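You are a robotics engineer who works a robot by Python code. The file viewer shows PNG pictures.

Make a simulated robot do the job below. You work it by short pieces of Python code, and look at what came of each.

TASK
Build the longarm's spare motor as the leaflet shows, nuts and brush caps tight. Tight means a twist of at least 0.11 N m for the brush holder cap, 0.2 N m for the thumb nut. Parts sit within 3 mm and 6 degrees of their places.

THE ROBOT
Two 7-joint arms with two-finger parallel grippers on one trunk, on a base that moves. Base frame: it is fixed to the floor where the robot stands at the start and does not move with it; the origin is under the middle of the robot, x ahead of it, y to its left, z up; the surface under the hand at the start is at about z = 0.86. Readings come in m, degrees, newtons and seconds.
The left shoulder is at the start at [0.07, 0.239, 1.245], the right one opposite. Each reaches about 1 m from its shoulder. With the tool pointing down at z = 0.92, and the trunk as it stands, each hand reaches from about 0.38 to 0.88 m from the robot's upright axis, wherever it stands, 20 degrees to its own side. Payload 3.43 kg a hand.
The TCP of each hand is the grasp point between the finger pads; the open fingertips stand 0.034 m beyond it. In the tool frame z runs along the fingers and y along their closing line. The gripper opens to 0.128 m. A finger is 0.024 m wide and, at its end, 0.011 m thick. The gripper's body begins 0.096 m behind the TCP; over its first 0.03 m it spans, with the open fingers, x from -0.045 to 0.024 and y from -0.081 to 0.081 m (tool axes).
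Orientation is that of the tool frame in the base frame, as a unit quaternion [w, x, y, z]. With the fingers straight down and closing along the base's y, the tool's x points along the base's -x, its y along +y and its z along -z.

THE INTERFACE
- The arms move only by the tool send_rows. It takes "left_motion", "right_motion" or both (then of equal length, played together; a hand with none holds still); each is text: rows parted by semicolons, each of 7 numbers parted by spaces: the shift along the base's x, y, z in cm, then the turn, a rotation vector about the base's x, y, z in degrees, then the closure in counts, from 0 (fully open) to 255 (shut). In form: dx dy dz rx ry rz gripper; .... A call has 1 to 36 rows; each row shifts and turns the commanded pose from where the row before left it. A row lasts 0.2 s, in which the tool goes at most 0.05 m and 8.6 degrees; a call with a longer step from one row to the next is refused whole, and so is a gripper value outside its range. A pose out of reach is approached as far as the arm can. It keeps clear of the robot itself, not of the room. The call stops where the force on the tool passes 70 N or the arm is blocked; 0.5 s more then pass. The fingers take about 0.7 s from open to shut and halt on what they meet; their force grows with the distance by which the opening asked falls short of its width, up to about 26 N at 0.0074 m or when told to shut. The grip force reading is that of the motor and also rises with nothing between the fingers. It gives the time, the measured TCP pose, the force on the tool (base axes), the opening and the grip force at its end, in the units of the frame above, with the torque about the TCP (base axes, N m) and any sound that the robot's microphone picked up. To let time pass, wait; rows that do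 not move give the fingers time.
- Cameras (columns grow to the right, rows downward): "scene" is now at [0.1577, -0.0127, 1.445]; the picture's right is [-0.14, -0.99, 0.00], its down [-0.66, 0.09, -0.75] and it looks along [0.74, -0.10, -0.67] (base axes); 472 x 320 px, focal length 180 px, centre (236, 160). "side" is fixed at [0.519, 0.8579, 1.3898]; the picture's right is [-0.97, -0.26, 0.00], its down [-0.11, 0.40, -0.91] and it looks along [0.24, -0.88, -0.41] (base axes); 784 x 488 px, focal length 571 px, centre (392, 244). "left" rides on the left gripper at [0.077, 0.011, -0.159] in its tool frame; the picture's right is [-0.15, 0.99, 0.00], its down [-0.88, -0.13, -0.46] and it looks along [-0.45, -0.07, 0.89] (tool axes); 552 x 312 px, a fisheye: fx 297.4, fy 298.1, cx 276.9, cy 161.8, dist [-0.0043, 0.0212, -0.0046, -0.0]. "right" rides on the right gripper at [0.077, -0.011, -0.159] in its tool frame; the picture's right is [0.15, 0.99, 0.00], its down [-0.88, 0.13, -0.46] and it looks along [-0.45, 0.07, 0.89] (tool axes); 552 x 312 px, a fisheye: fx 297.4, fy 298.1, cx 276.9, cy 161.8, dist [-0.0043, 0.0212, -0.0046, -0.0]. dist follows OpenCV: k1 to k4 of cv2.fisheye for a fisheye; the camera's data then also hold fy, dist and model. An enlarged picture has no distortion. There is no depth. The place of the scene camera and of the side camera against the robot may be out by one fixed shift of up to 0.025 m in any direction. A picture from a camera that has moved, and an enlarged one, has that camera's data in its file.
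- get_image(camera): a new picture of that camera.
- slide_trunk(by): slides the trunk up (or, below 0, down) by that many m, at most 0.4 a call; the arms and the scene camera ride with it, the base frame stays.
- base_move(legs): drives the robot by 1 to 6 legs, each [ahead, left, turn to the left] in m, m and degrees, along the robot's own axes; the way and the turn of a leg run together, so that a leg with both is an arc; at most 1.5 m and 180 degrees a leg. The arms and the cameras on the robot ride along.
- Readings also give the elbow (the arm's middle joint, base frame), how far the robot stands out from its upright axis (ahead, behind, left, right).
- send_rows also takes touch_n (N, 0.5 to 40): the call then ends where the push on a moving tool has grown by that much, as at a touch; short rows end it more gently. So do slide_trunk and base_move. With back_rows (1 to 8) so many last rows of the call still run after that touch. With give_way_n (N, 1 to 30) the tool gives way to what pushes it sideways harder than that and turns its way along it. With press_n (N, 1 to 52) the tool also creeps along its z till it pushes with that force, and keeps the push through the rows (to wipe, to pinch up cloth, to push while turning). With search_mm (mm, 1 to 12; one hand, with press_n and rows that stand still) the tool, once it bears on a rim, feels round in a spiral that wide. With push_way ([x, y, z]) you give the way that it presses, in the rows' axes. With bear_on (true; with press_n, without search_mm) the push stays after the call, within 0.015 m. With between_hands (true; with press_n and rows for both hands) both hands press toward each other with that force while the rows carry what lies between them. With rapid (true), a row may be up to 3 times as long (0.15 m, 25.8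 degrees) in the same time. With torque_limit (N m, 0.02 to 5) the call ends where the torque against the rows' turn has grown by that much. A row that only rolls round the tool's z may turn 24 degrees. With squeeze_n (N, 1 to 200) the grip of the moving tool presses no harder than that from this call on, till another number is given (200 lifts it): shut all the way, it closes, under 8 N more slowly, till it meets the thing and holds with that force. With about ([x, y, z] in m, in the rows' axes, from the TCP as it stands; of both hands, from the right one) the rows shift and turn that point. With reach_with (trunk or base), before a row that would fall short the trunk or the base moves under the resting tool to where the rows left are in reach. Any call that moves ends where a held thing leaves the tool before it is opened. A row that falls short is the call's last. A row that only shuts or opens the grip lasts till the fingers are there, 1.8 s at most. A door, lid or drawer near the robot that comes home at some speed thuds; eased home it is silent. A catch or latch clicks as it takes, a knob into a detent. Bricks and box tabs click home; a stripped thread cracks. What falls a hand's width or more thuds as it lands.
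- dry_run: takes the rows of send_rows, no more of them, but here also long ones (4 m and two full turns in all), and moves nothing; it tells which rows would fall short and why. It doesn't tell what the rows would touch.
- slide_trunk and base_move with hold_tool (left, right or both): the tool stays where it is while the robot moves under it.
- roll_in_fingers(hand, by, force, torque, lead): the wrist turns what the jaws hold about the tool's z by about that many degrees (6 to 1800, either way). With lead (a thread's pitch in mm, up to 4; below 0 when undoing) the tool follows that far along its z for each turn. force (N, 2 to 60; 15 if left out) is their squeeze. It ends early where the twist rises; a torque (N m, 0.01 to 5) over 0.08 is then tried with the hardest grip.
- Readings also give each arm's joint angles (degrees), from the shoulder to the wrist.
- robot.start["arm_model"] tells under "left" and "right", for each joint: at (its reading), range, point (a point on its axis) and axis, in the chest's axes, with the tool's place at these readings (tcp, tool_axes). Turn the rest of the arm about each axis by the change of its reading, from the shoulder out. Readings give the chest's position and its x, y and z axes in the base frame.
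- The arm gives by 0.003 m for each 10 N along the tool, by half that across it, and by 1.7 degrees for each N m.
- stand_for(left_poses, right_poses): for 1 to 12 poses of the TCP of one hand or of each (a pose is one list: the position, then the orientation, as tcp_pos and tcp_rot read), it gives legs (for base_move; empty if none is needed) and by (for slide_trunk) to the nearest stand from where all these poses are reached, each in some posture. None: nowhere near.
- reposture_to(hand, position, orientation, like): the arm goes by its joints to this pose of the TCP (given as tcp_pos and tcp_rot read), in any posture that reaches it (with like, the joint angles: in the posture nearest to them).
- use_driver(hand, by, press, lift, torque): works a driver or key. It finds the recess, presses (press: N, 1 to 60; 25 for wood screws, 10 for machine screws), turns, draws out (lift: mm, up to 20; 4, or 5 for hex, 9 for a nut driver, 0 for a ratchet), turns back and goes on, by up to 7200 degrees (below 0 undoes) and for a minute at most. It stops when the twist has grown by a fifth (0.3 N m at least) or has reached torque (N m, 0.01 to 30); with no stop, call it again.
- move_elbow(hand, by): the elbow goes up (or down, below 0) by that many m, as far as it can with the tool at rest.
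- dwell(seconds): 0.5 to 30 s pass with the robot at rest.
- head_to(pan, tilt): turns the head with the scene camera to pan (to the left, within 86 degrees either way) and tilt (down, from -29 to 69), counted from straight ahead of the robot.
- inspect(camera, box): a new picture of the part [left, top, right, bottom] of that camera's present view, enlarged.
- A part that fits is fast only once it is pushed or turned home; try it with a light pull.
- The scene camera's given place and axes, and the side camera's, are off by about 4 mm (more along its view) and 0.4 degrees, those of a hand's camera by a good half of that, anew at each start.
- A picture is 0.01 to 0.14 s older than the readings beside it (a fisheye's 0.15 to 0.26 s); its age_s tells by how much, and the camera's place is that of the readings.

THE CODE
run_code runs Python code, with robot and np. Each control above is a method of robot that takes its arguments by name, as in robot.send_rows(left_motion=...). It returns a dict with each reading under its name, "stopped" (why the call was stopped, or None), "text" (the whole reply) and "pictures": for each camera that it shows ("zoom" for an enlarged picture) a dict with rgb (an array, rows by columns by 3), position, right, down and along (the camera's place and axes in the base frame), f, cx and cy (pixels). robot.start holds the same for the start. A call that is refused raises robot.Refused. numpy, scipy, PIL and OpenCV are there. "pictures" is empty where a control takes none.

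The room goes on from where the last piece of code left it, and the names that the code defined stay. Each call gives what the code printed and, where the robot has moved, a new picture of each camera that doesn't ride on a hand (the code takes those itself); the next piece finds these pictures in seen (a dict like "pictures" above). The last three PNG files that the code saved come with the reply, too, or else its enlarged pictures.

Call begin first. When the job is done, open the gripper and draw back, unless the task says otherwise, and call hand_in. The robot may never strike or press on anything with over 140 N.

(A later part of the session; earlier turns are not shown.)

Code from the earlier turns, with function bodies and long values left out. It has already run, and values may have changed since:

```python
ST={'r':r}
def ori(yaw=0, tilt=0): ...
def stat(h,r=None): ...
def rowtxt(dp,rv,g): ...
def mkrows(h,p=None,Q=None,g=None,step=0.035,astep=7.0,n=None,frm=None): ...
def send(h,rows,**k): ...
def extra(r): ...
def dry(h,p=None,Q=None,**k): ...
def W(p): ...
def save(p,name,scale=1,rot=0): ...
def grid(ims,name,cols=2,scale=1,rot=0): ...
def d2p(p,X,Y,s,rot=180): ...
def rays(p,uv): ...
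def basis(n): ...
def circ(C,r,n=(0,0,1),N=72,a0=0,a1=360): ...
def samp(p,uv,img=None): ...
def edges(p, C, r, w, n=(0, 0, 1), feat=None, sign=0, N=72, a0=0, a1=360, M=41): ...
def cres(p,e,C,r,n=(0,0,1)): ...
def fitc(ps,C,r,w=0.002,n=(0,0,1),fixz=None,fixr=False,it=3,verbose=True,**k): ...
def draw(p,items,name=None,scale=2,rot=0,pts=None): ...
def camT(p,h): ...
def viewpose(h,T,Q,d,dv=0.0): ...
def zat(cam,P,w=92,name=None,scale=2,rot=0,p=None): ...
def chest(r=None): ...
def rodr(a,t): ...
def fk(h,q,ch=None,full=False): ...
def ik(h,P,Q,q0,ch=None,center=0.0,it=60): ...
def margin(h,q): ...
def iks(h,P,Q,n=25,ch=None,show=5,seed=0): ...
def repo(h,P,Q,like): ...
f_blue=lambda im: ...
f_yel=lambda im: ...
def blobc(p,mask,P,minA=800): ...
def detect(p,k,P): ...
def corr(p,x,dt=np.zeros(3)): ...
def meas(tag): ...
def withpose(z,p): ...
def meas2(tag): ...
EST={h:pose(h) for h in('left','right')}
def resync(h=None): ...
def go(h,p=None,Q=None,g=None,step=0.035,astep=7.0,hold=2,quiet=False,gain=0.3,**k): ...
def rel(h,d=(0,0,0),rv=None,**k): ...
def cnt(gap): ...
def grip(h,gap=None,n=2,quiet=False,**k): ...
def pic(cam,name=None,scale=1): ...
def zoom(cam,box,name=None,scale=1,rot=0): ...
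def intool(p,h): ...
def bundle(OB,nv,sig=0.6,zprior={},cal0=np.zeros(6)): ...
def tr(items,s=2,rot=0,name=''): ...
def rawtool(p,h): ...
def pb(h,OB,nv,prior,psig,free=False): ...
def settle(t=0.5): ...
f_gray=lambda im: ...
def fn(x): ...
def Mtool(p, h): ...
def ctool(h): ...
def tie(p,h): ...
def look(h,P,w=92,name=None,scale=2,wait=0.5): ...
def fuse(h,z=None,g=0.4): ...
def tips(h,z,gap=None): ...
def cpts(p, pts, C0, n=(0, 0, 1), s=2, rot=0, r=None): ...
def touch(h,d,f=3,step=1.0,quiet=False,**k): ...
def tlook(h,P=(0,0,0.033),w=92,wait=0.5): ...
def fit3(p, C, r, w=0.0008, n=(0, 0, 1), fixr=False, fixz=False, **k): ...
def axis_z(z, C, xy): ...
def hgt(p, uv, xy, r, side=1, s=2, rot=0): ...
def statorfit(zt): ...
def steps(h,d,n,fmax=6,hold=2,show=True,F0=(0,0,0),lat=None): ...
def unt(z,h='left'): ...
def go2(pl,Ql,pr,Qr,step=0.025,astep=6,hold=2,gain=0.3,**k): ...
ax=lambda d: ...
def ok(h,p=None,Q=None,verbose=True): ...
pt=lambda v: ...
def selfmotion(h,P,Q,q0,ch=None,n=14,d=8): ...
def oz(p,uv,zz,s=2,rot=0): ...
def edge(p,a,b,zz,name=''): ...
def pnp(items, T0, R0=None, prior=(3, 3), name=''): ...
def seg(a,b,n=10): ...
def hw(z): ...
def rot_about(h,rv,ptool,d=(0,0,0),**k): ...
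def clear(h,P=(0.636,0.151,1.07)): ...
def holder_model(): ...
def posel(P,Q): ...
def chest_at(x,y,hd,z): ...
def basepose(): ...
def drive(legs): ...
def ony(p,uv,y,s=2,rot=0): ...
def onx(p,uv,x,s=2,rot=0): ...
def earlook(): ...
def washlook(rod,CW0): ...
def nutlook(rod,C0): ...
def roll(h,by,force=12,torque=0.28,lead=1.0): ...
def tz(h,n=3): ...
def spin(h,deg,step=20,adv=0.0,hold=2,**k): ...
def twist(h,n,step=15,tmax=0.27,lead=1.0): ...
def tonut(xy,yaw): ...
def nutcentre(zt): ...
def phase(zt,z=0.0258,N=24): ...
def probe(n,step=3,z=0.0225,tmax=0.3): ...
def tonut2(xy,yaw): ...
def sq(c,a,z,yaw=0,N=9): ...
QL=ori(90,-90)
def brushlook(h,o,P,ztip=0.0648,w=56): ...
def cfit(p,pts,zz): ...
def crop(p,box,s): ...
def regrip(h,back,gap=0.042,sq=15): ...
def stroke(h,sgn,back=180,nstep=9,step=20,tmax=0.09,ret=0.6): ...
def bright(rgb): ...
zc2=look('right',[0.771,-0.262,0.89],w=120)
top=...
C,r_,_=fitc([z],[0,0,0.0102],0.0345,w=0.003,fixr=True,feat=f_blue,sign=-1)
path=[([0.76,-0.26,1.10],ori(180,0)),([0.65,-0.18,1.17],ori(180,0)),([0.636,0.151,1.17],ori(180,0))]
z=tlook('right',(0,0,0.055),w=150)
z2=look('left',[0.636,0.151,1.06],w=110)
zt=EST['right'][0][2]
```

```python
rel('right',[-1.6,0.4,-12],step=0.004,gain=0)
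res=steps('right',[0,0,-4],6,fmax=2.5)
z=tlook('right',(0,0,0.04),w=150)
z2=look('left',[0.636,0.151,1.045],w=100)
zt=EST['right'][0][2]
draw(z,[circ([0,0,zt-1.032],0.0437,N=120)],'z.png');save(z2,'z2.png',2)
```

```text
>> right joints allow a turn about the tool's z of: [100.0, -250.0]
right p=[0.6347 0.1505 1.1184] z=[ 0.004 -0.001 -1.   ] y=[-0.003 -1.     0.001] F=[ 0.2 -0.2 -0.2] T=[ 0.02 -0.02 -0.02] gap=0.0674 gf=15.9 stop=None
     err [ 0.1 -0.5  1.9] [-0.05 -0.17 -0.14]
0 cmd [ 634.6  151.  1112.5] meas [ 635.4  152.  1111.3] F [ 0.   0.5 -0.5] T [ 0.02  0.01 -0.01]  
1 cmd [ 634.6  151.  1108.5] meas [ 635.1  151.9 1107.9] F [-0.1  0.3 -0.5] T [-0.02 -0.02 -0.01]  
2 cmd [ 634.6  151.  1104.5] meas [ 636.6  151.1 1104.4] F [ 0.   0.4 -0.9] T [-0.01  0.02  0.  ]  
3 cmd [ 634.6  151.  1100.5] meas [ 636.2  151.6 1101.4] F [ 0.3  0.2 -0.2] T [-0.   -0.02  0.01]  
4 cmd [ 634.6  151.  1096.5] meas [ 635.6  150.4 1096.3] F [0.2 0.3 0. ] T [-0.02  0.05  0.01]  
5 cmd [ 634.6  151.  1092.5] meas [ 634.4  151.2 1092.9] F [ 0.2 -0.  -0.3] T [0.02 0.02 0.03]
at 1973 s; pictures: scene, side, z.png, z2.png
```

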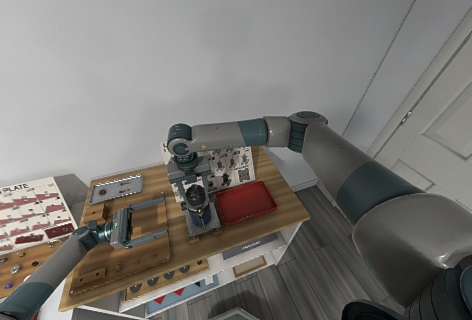

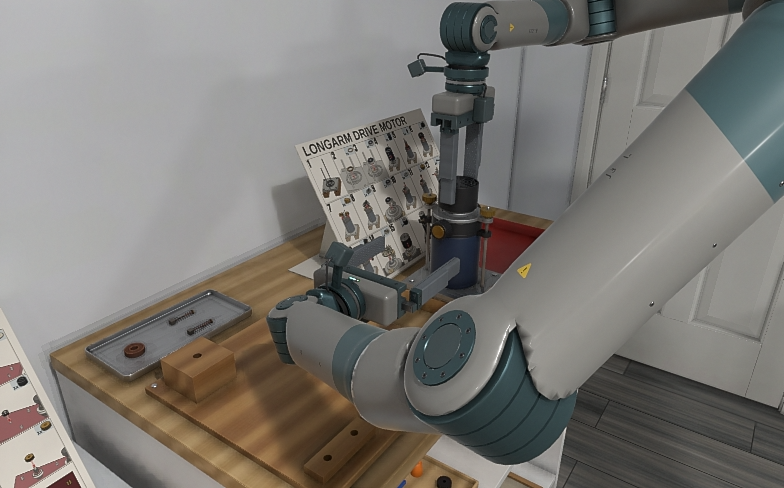

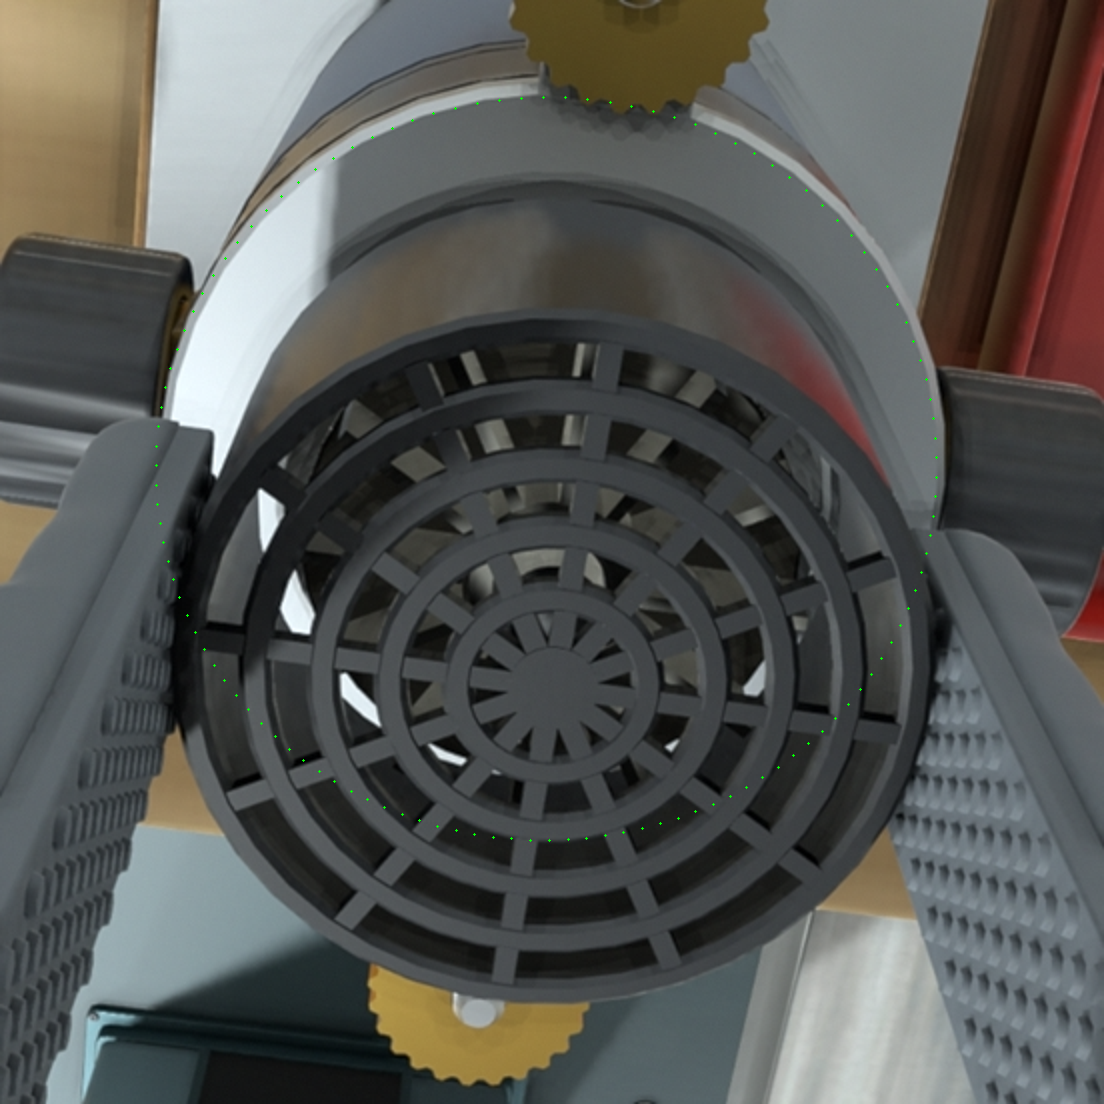

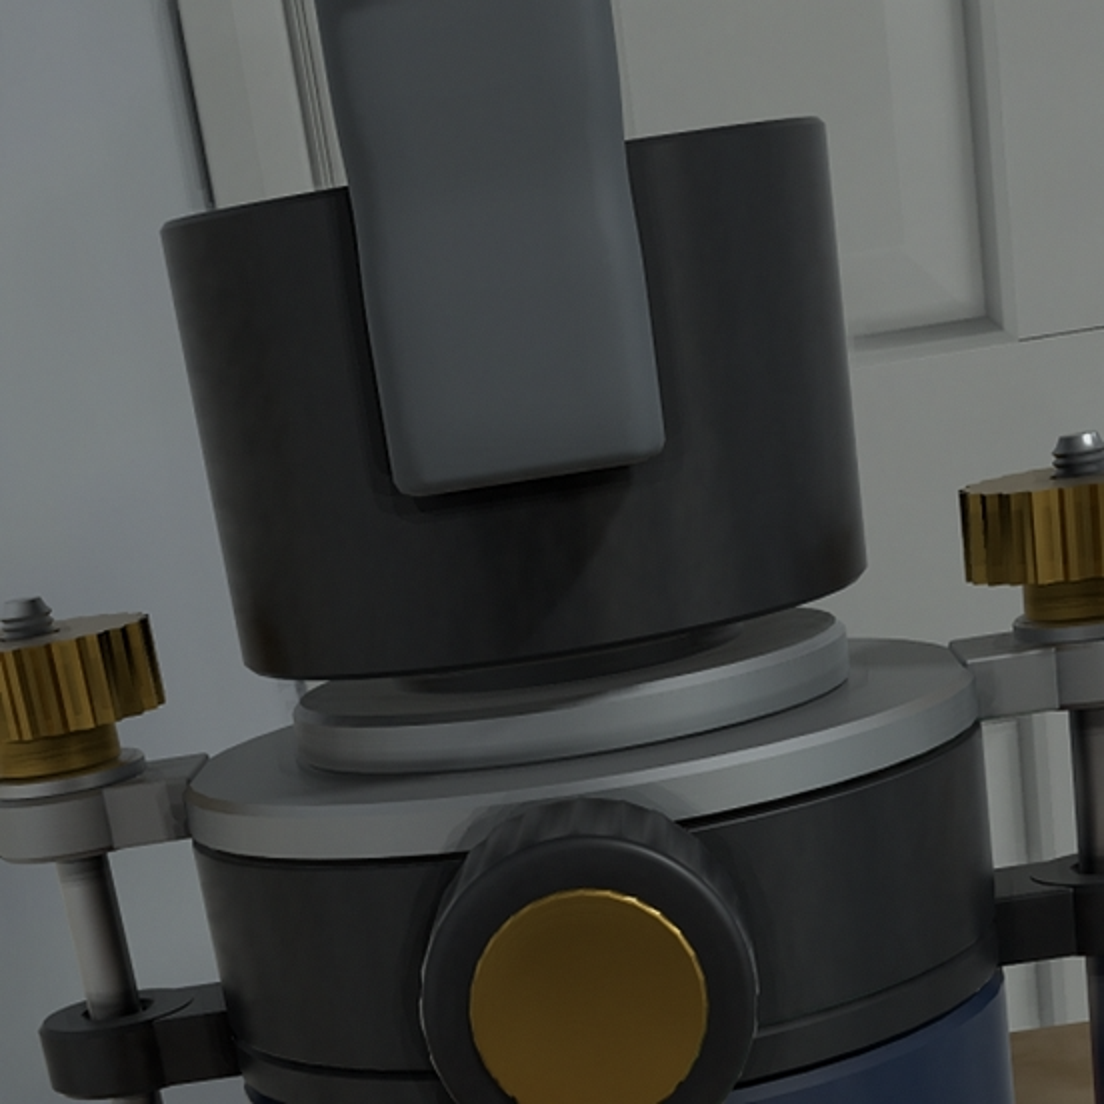

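```python
rel('right',[-0.6,0,-1.5],gain=0,quiet=True)
res=steps('right',[0,0,-1.0],13,fmax=4.0)
z2=look('left',[0.636,0.151,1.045],w=100)
save(z2,'z2.png',2)
```

```text
0 cmd [ 634.  151. 1090.] meas [ 635.1  151.  1091.1] F [-0.2 -0.3 -0.2] T [ 0.03  0.01 -0.01]  
1 cmd [ 634.  151. 1089.] meas [ 634.9  150.1 1089.4] F [-0.  -0.  -0.5] T [-0.04  0.01  0.03]  
2 cmd [ 634.  151. 1088.] meas [ 634.1  148.9 1088.2] F [-0.2  0.  -0.2] T [ 0.01 -0.01  0.  ]  
3 cmd [ 634.  151. 1087.] meas [ 634.3  149.7 1086.9] F [ 0.5  0.  -0.5] T [0.   0.   0.05]  
4 cmd [ 634.  151. 1086.] meas [ 633.1  150.3 1085.7] F [-0.   0.1 -0.5] T [ 0.01 -0.02  0.02]  
5 cmd [ 634.  151. 1085.] meas [ 633.   150.4 1085.6] F [ 0.1 -0.1 -0.5] T [-0.    0.01 -0.05]  
6 cmd [ 634.  151. 1084.] meas [ 634.7  150.2 1083.3] F [ 0.1  0.2 -0.4] T [0.04 0.   0.03]  
7 cmd [ 634.  151. 1083.] meas [ 634.5  149.9 1082.9] F [0.4 0.4 0.3] T [ 0.02 -0.    0.02]  heard: snap
8 cmd [ 634.  151. 1082.] meas [ 634.5  149.9 1082.9] F [ 0.3 -0.8  2.3] T [ 0.05  0.01 -0.01]  
9 cmd [ 634.  151. 1081.] meas [ 634.5  149.9 1082.9] F [ 0.4 -1.   4.5] T [ 0.05  0.04 -0.01]
at 1982 s; pictures: scene, side, z2.png
```

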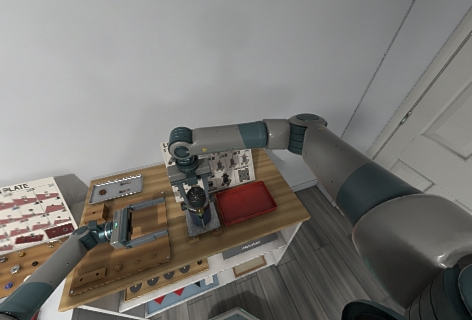

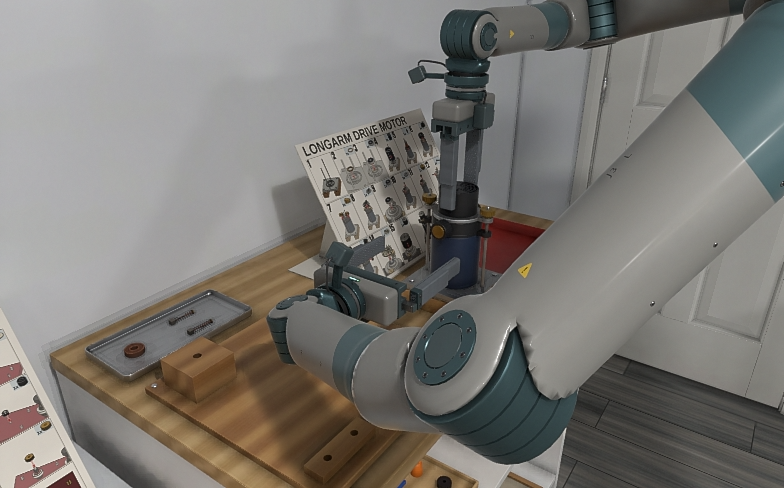

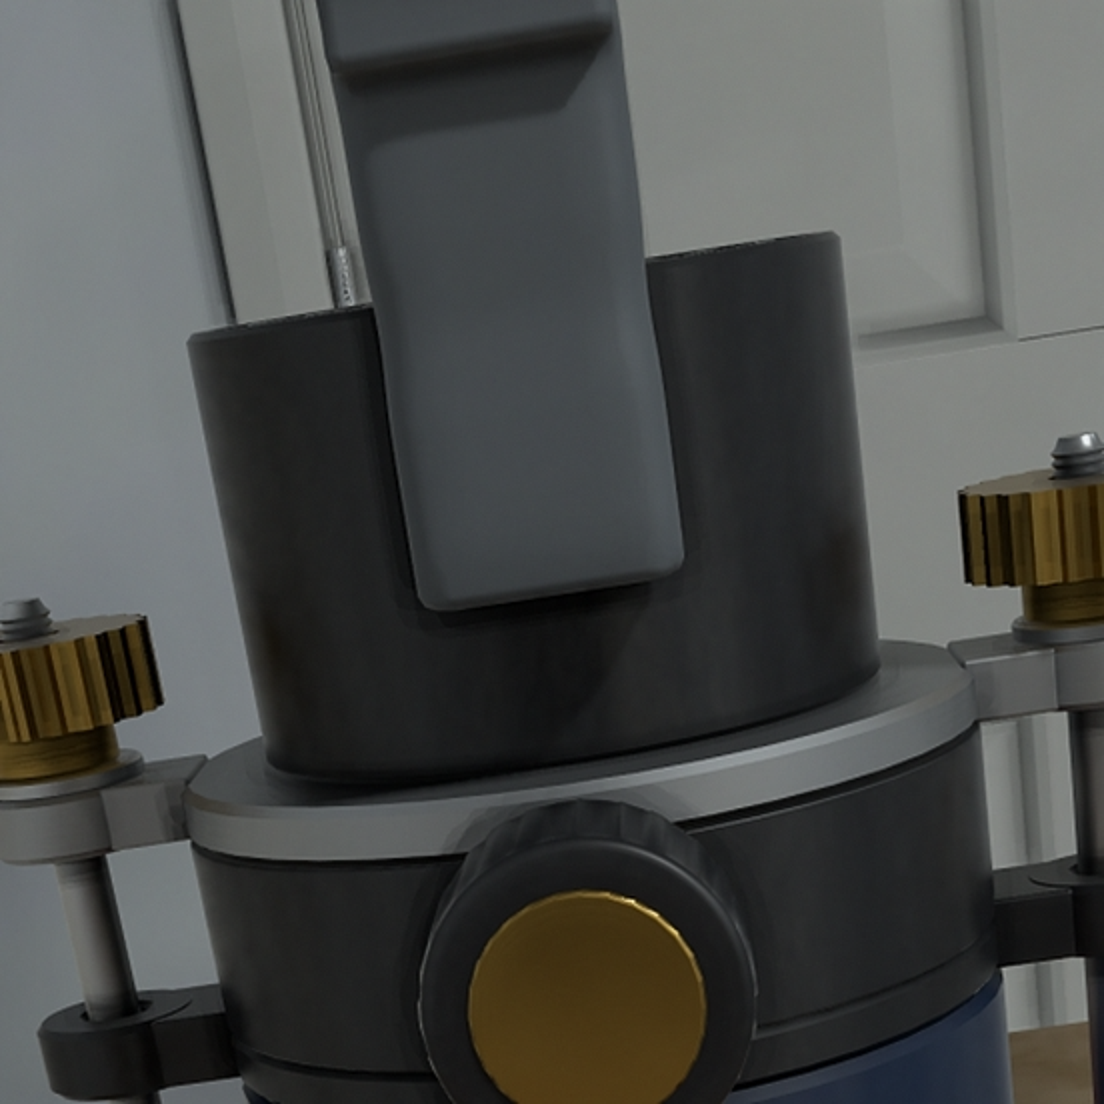

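```python
res=steps('right',[0,0,-0.8],4,fmax=9.5)
rel('right',[0,0,(1.083-EST['right'][0][2])*1000],gain=0,quiet=True)
res=steps('right',[0,0,0.6],4,fmax=2.5)
z2=look('left',[0.636,0.151,1.045],w=100)
save(z2,'z2.png',2)
```

```text
0 cmd [ 634.   151.  1080.2] meas [ 634.5  149.9 1082.9] F [ 0.2 -1.6  6.5] T [0.02 0.02 0.03]  
1 cmd [ 634.   151.  1079.4] meas [ 634.5  149.9 1082.9] F [-0.3 -2.   8.7] T [-0.02  0.09  0.02]  
2 cmd [ 634.   151.  1078.6] meas [ 634.5  149.9 1082.8] F [-0.4 -1.4 11. ] T [-0.04  0.05  0.05]  
0 cmd [ 634.   151.  1083.6] meas [ 634.5  149.9 1082.9] F [ 0.5 -0.9 -0.6] T [0.03 0.02 0.  ]  
1 cmd [ 634.   151.  1084.2] meas [ 634.5  149.9 1082.9] F [-0.2 -0.7 -2.8] T [0.06 0.03 0.01]
at 1986 s; pictures: scene, side, z2.png
```

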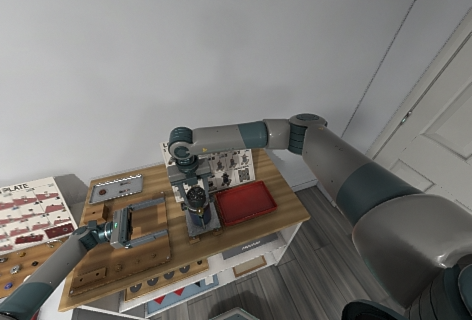

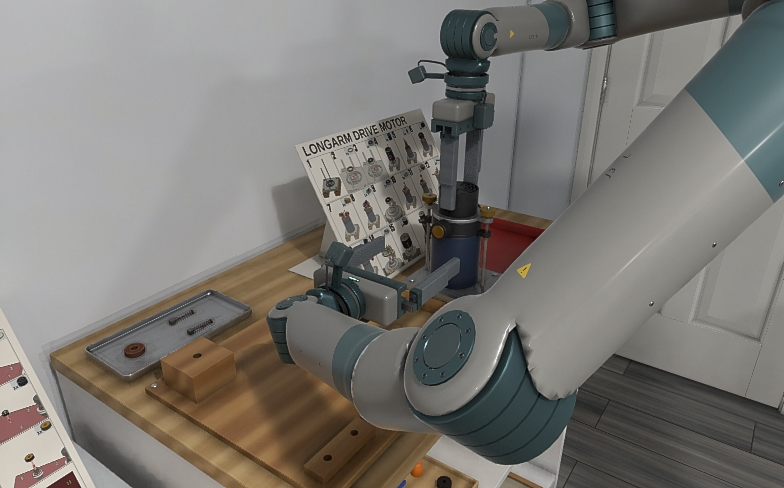

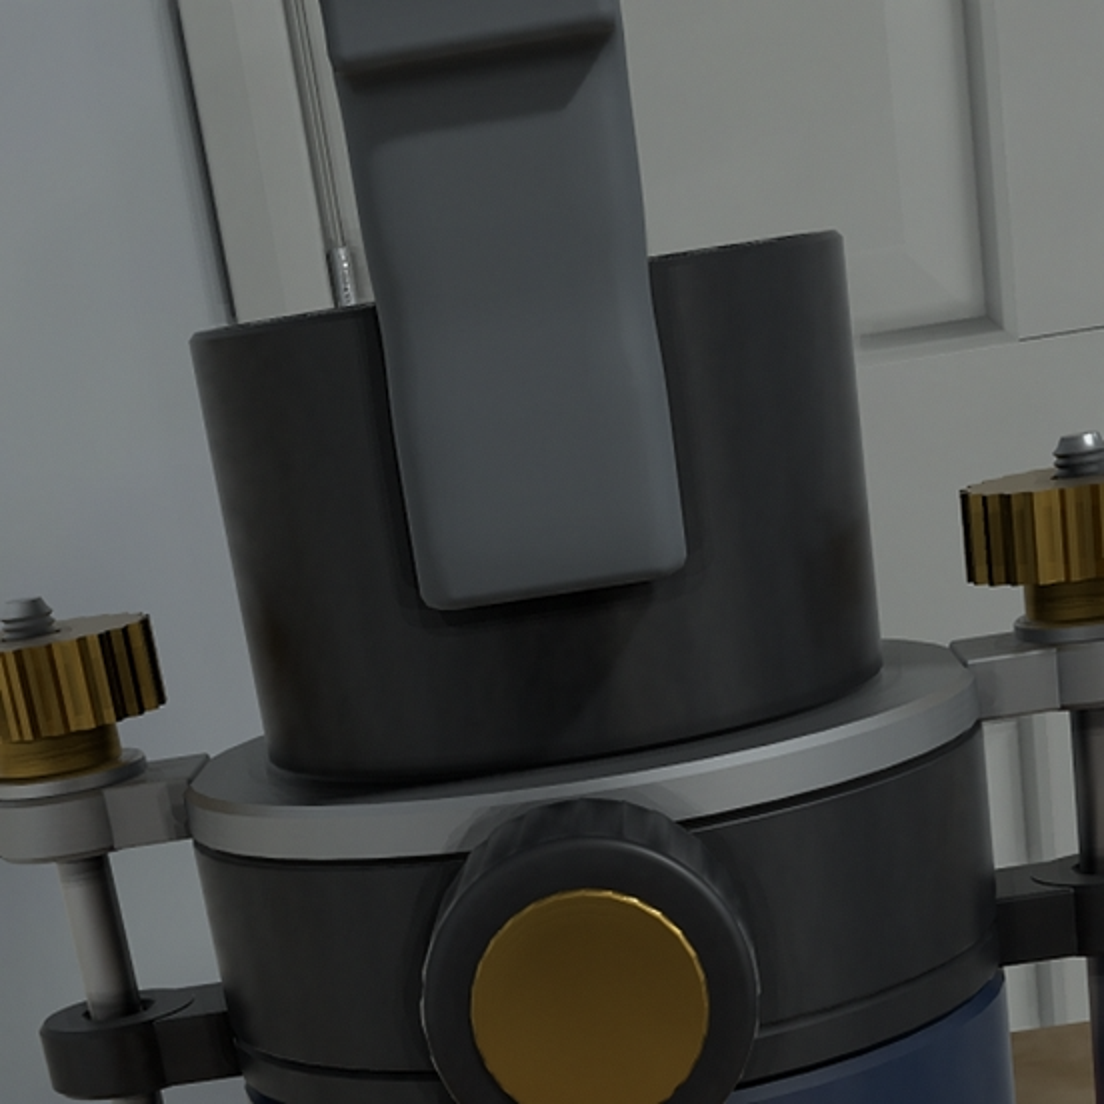

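```python
rel('right',[0,0,-1.6],gain=0,quiet=True)
grip('right',0.09,n=6)
rel('right',[0,0,70],step=0.012,gain=0)
go('right',[0.62,0.151,1.19],ori(180,-10),g=0,quiet=True)
z=look('right',[0.636,0.151,1.04],w=170); save(z,'z.png',2)
go('left',[0.636,0.33,0.965],QL,quiet=True)
z2=look('left',[0.636,0.151,1.02],w=160); save(z2,'z2.png',2)
```

```text
>> right joints allow a turn about the tool's z of: [100.0, -250.0]
right p=[0.6351 0.1499 1.0827] z=[ 0.004  0.001 -1.   ] y=[-0.003 -1.    -0.001] F=[-0.1 -0.3  0.5] T=[-0.02 -0.02 -0.01] gap=0.0902 gf=0.1 stop=None
  >> right joints allow a turn about the tool's z of: [90.0, -250.0]
right p=[0.636  0.151  1.1525] z=[ 0.004  0.001 -1.   ] y=[-0.003 -1.    -0.001] F=[ 0.1 -0.2  0.3] T=[ 0.03 -0.04 -0.02] gap=0.0902 gf=0.1 stop=None
     err [ 2.   0.1 -0.1] [ 0.06 -0.15 -0.14]
at 1993 s; pictures: scene, side, z.png, z2.png
```

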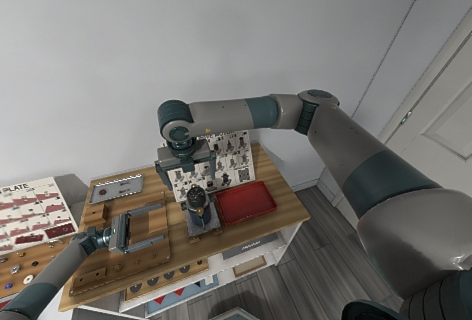

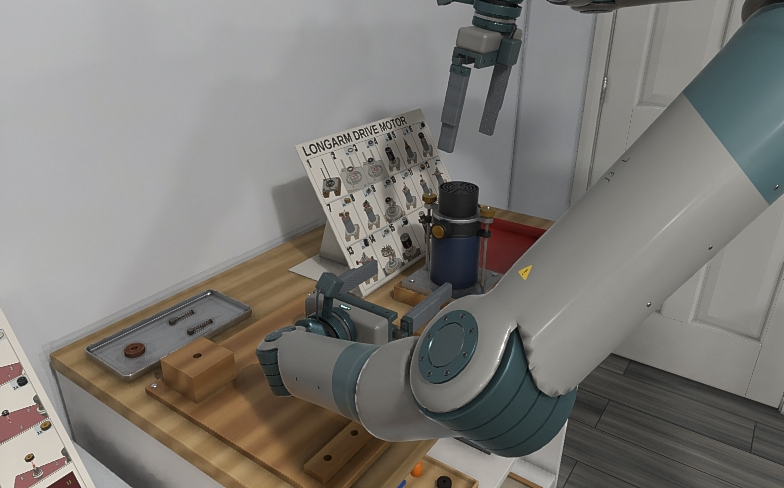

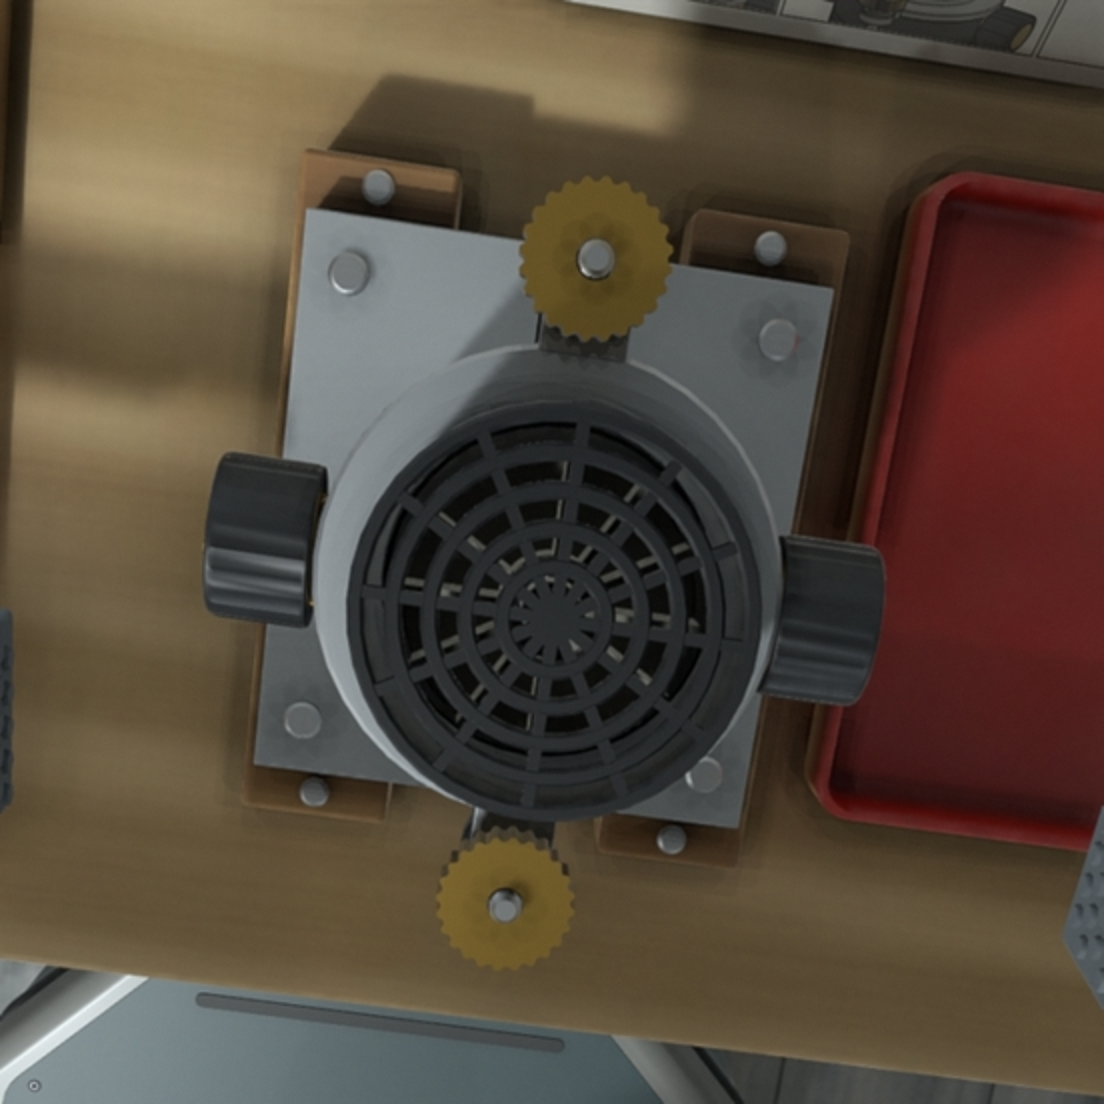

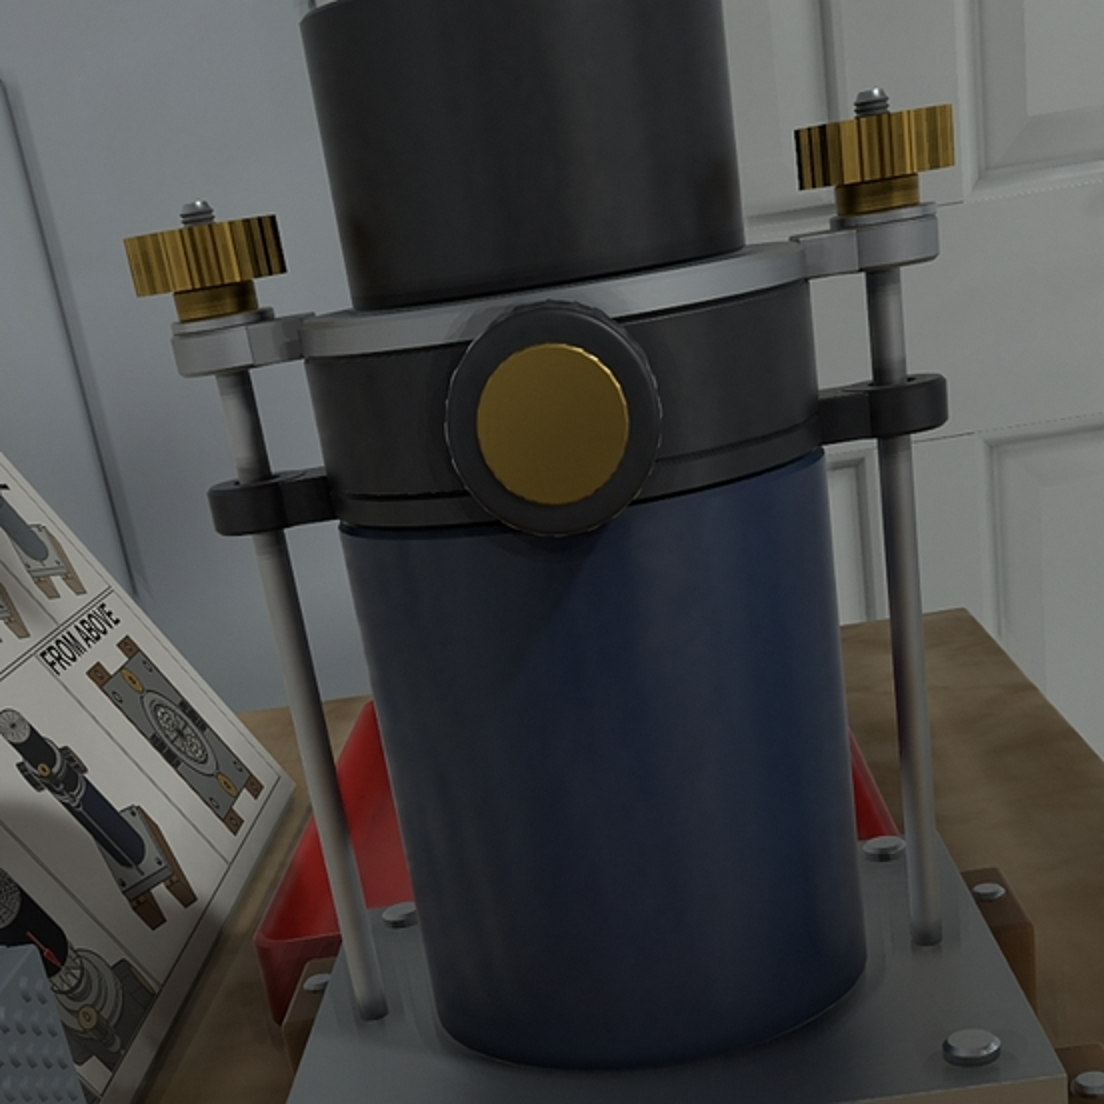

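```python
path=[([0.636,0.36,1.05],ori(90,-80)),([0.63,0.42,1.10],ori(80,-50)),([0.60,0.47,1.17],ori(45,-15)),([0.52,0.48,1.24],ori(0,0))]
for P,Q in path:
    if not ok('left',P,Q): print('not ok',P); break
    go('left',P,Q,g=0,quiet=True)
for P,Q in [([0.58,0.05,1.24],ori(180,0)),([0.52,-0.12,1.24],ori(180,0))]:
    if not ok('right',P,Q): print('not ok',P); break
    go('right',P,Q,g=0,quiet=True)
r=robot.dwell(seconds=2); ST['r']=r
stat('left');stat('right')
a=zoom('scene',[50,110,330,315],'a.png',2)
b=zoom('side',[380,165,560,335],'b.png',2)
```

```text
left p=[0.5207 0.478  1.2403] z=[-0.     0.002 -1.   ] y=[0.001 1.    0.002] F=[0.1 0.  0. ] T=[-0.02 -0.04  0.01] gap=0.1283 gf=0.0 stop=None
right p=[ 0.5222 -0.1213  1.2405] z=[-0.004 -0.003 -1.   ] y=[ 0.001 -1.     0.003] F=[-0.1 -0.   0. ] T=[ 0.   -0.03  0.03] gap=0.1279 gf=0.1 stop=None
at 2007 s; pictures: scene, side, a.png, b.png
```

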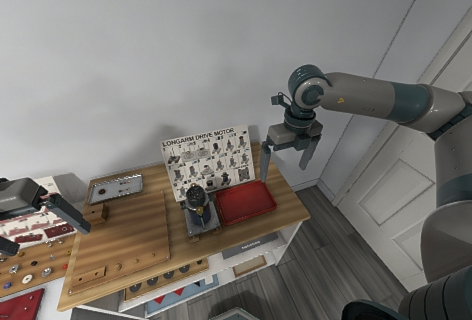

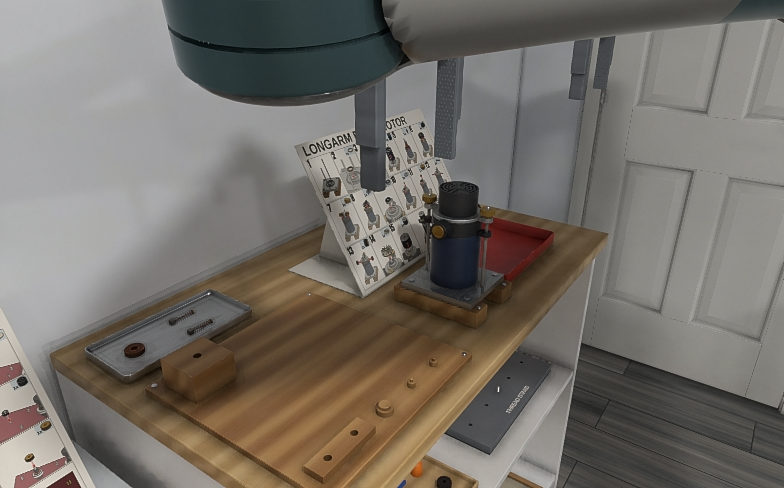

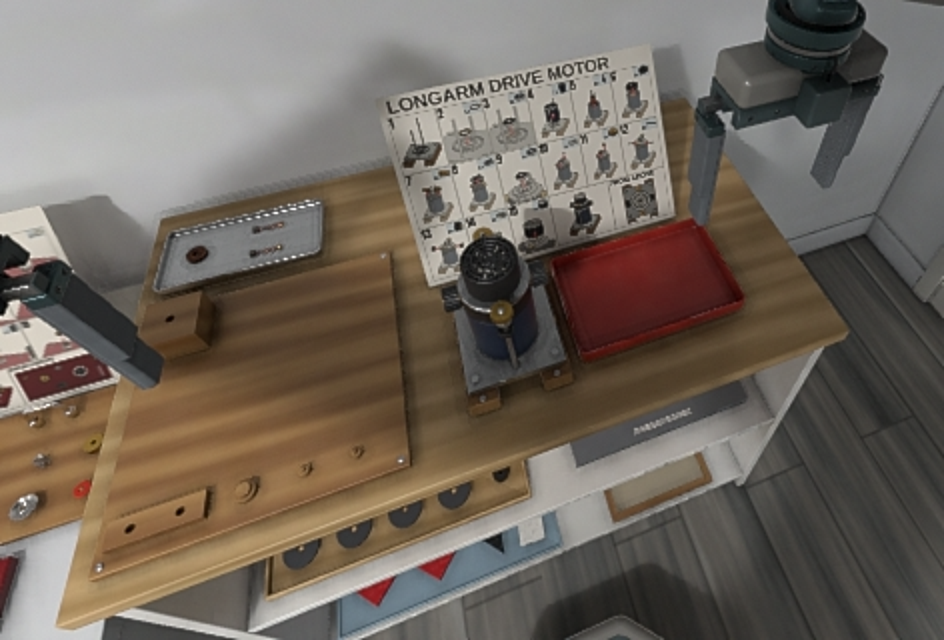

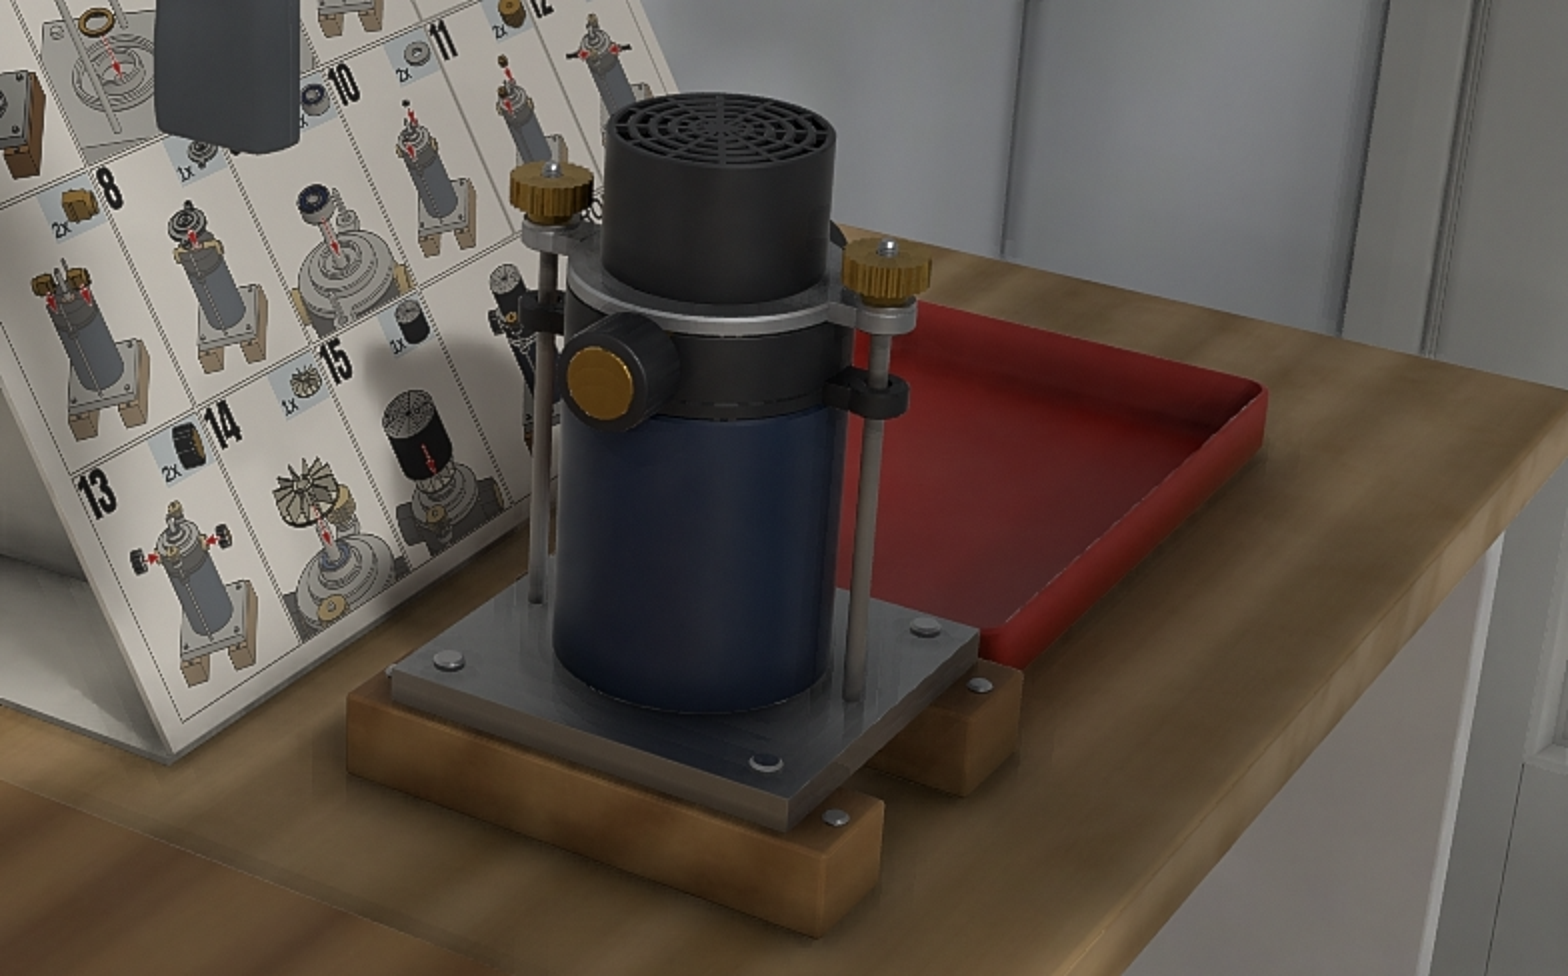

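Request:
hand_in()

```text
Handed in.
```

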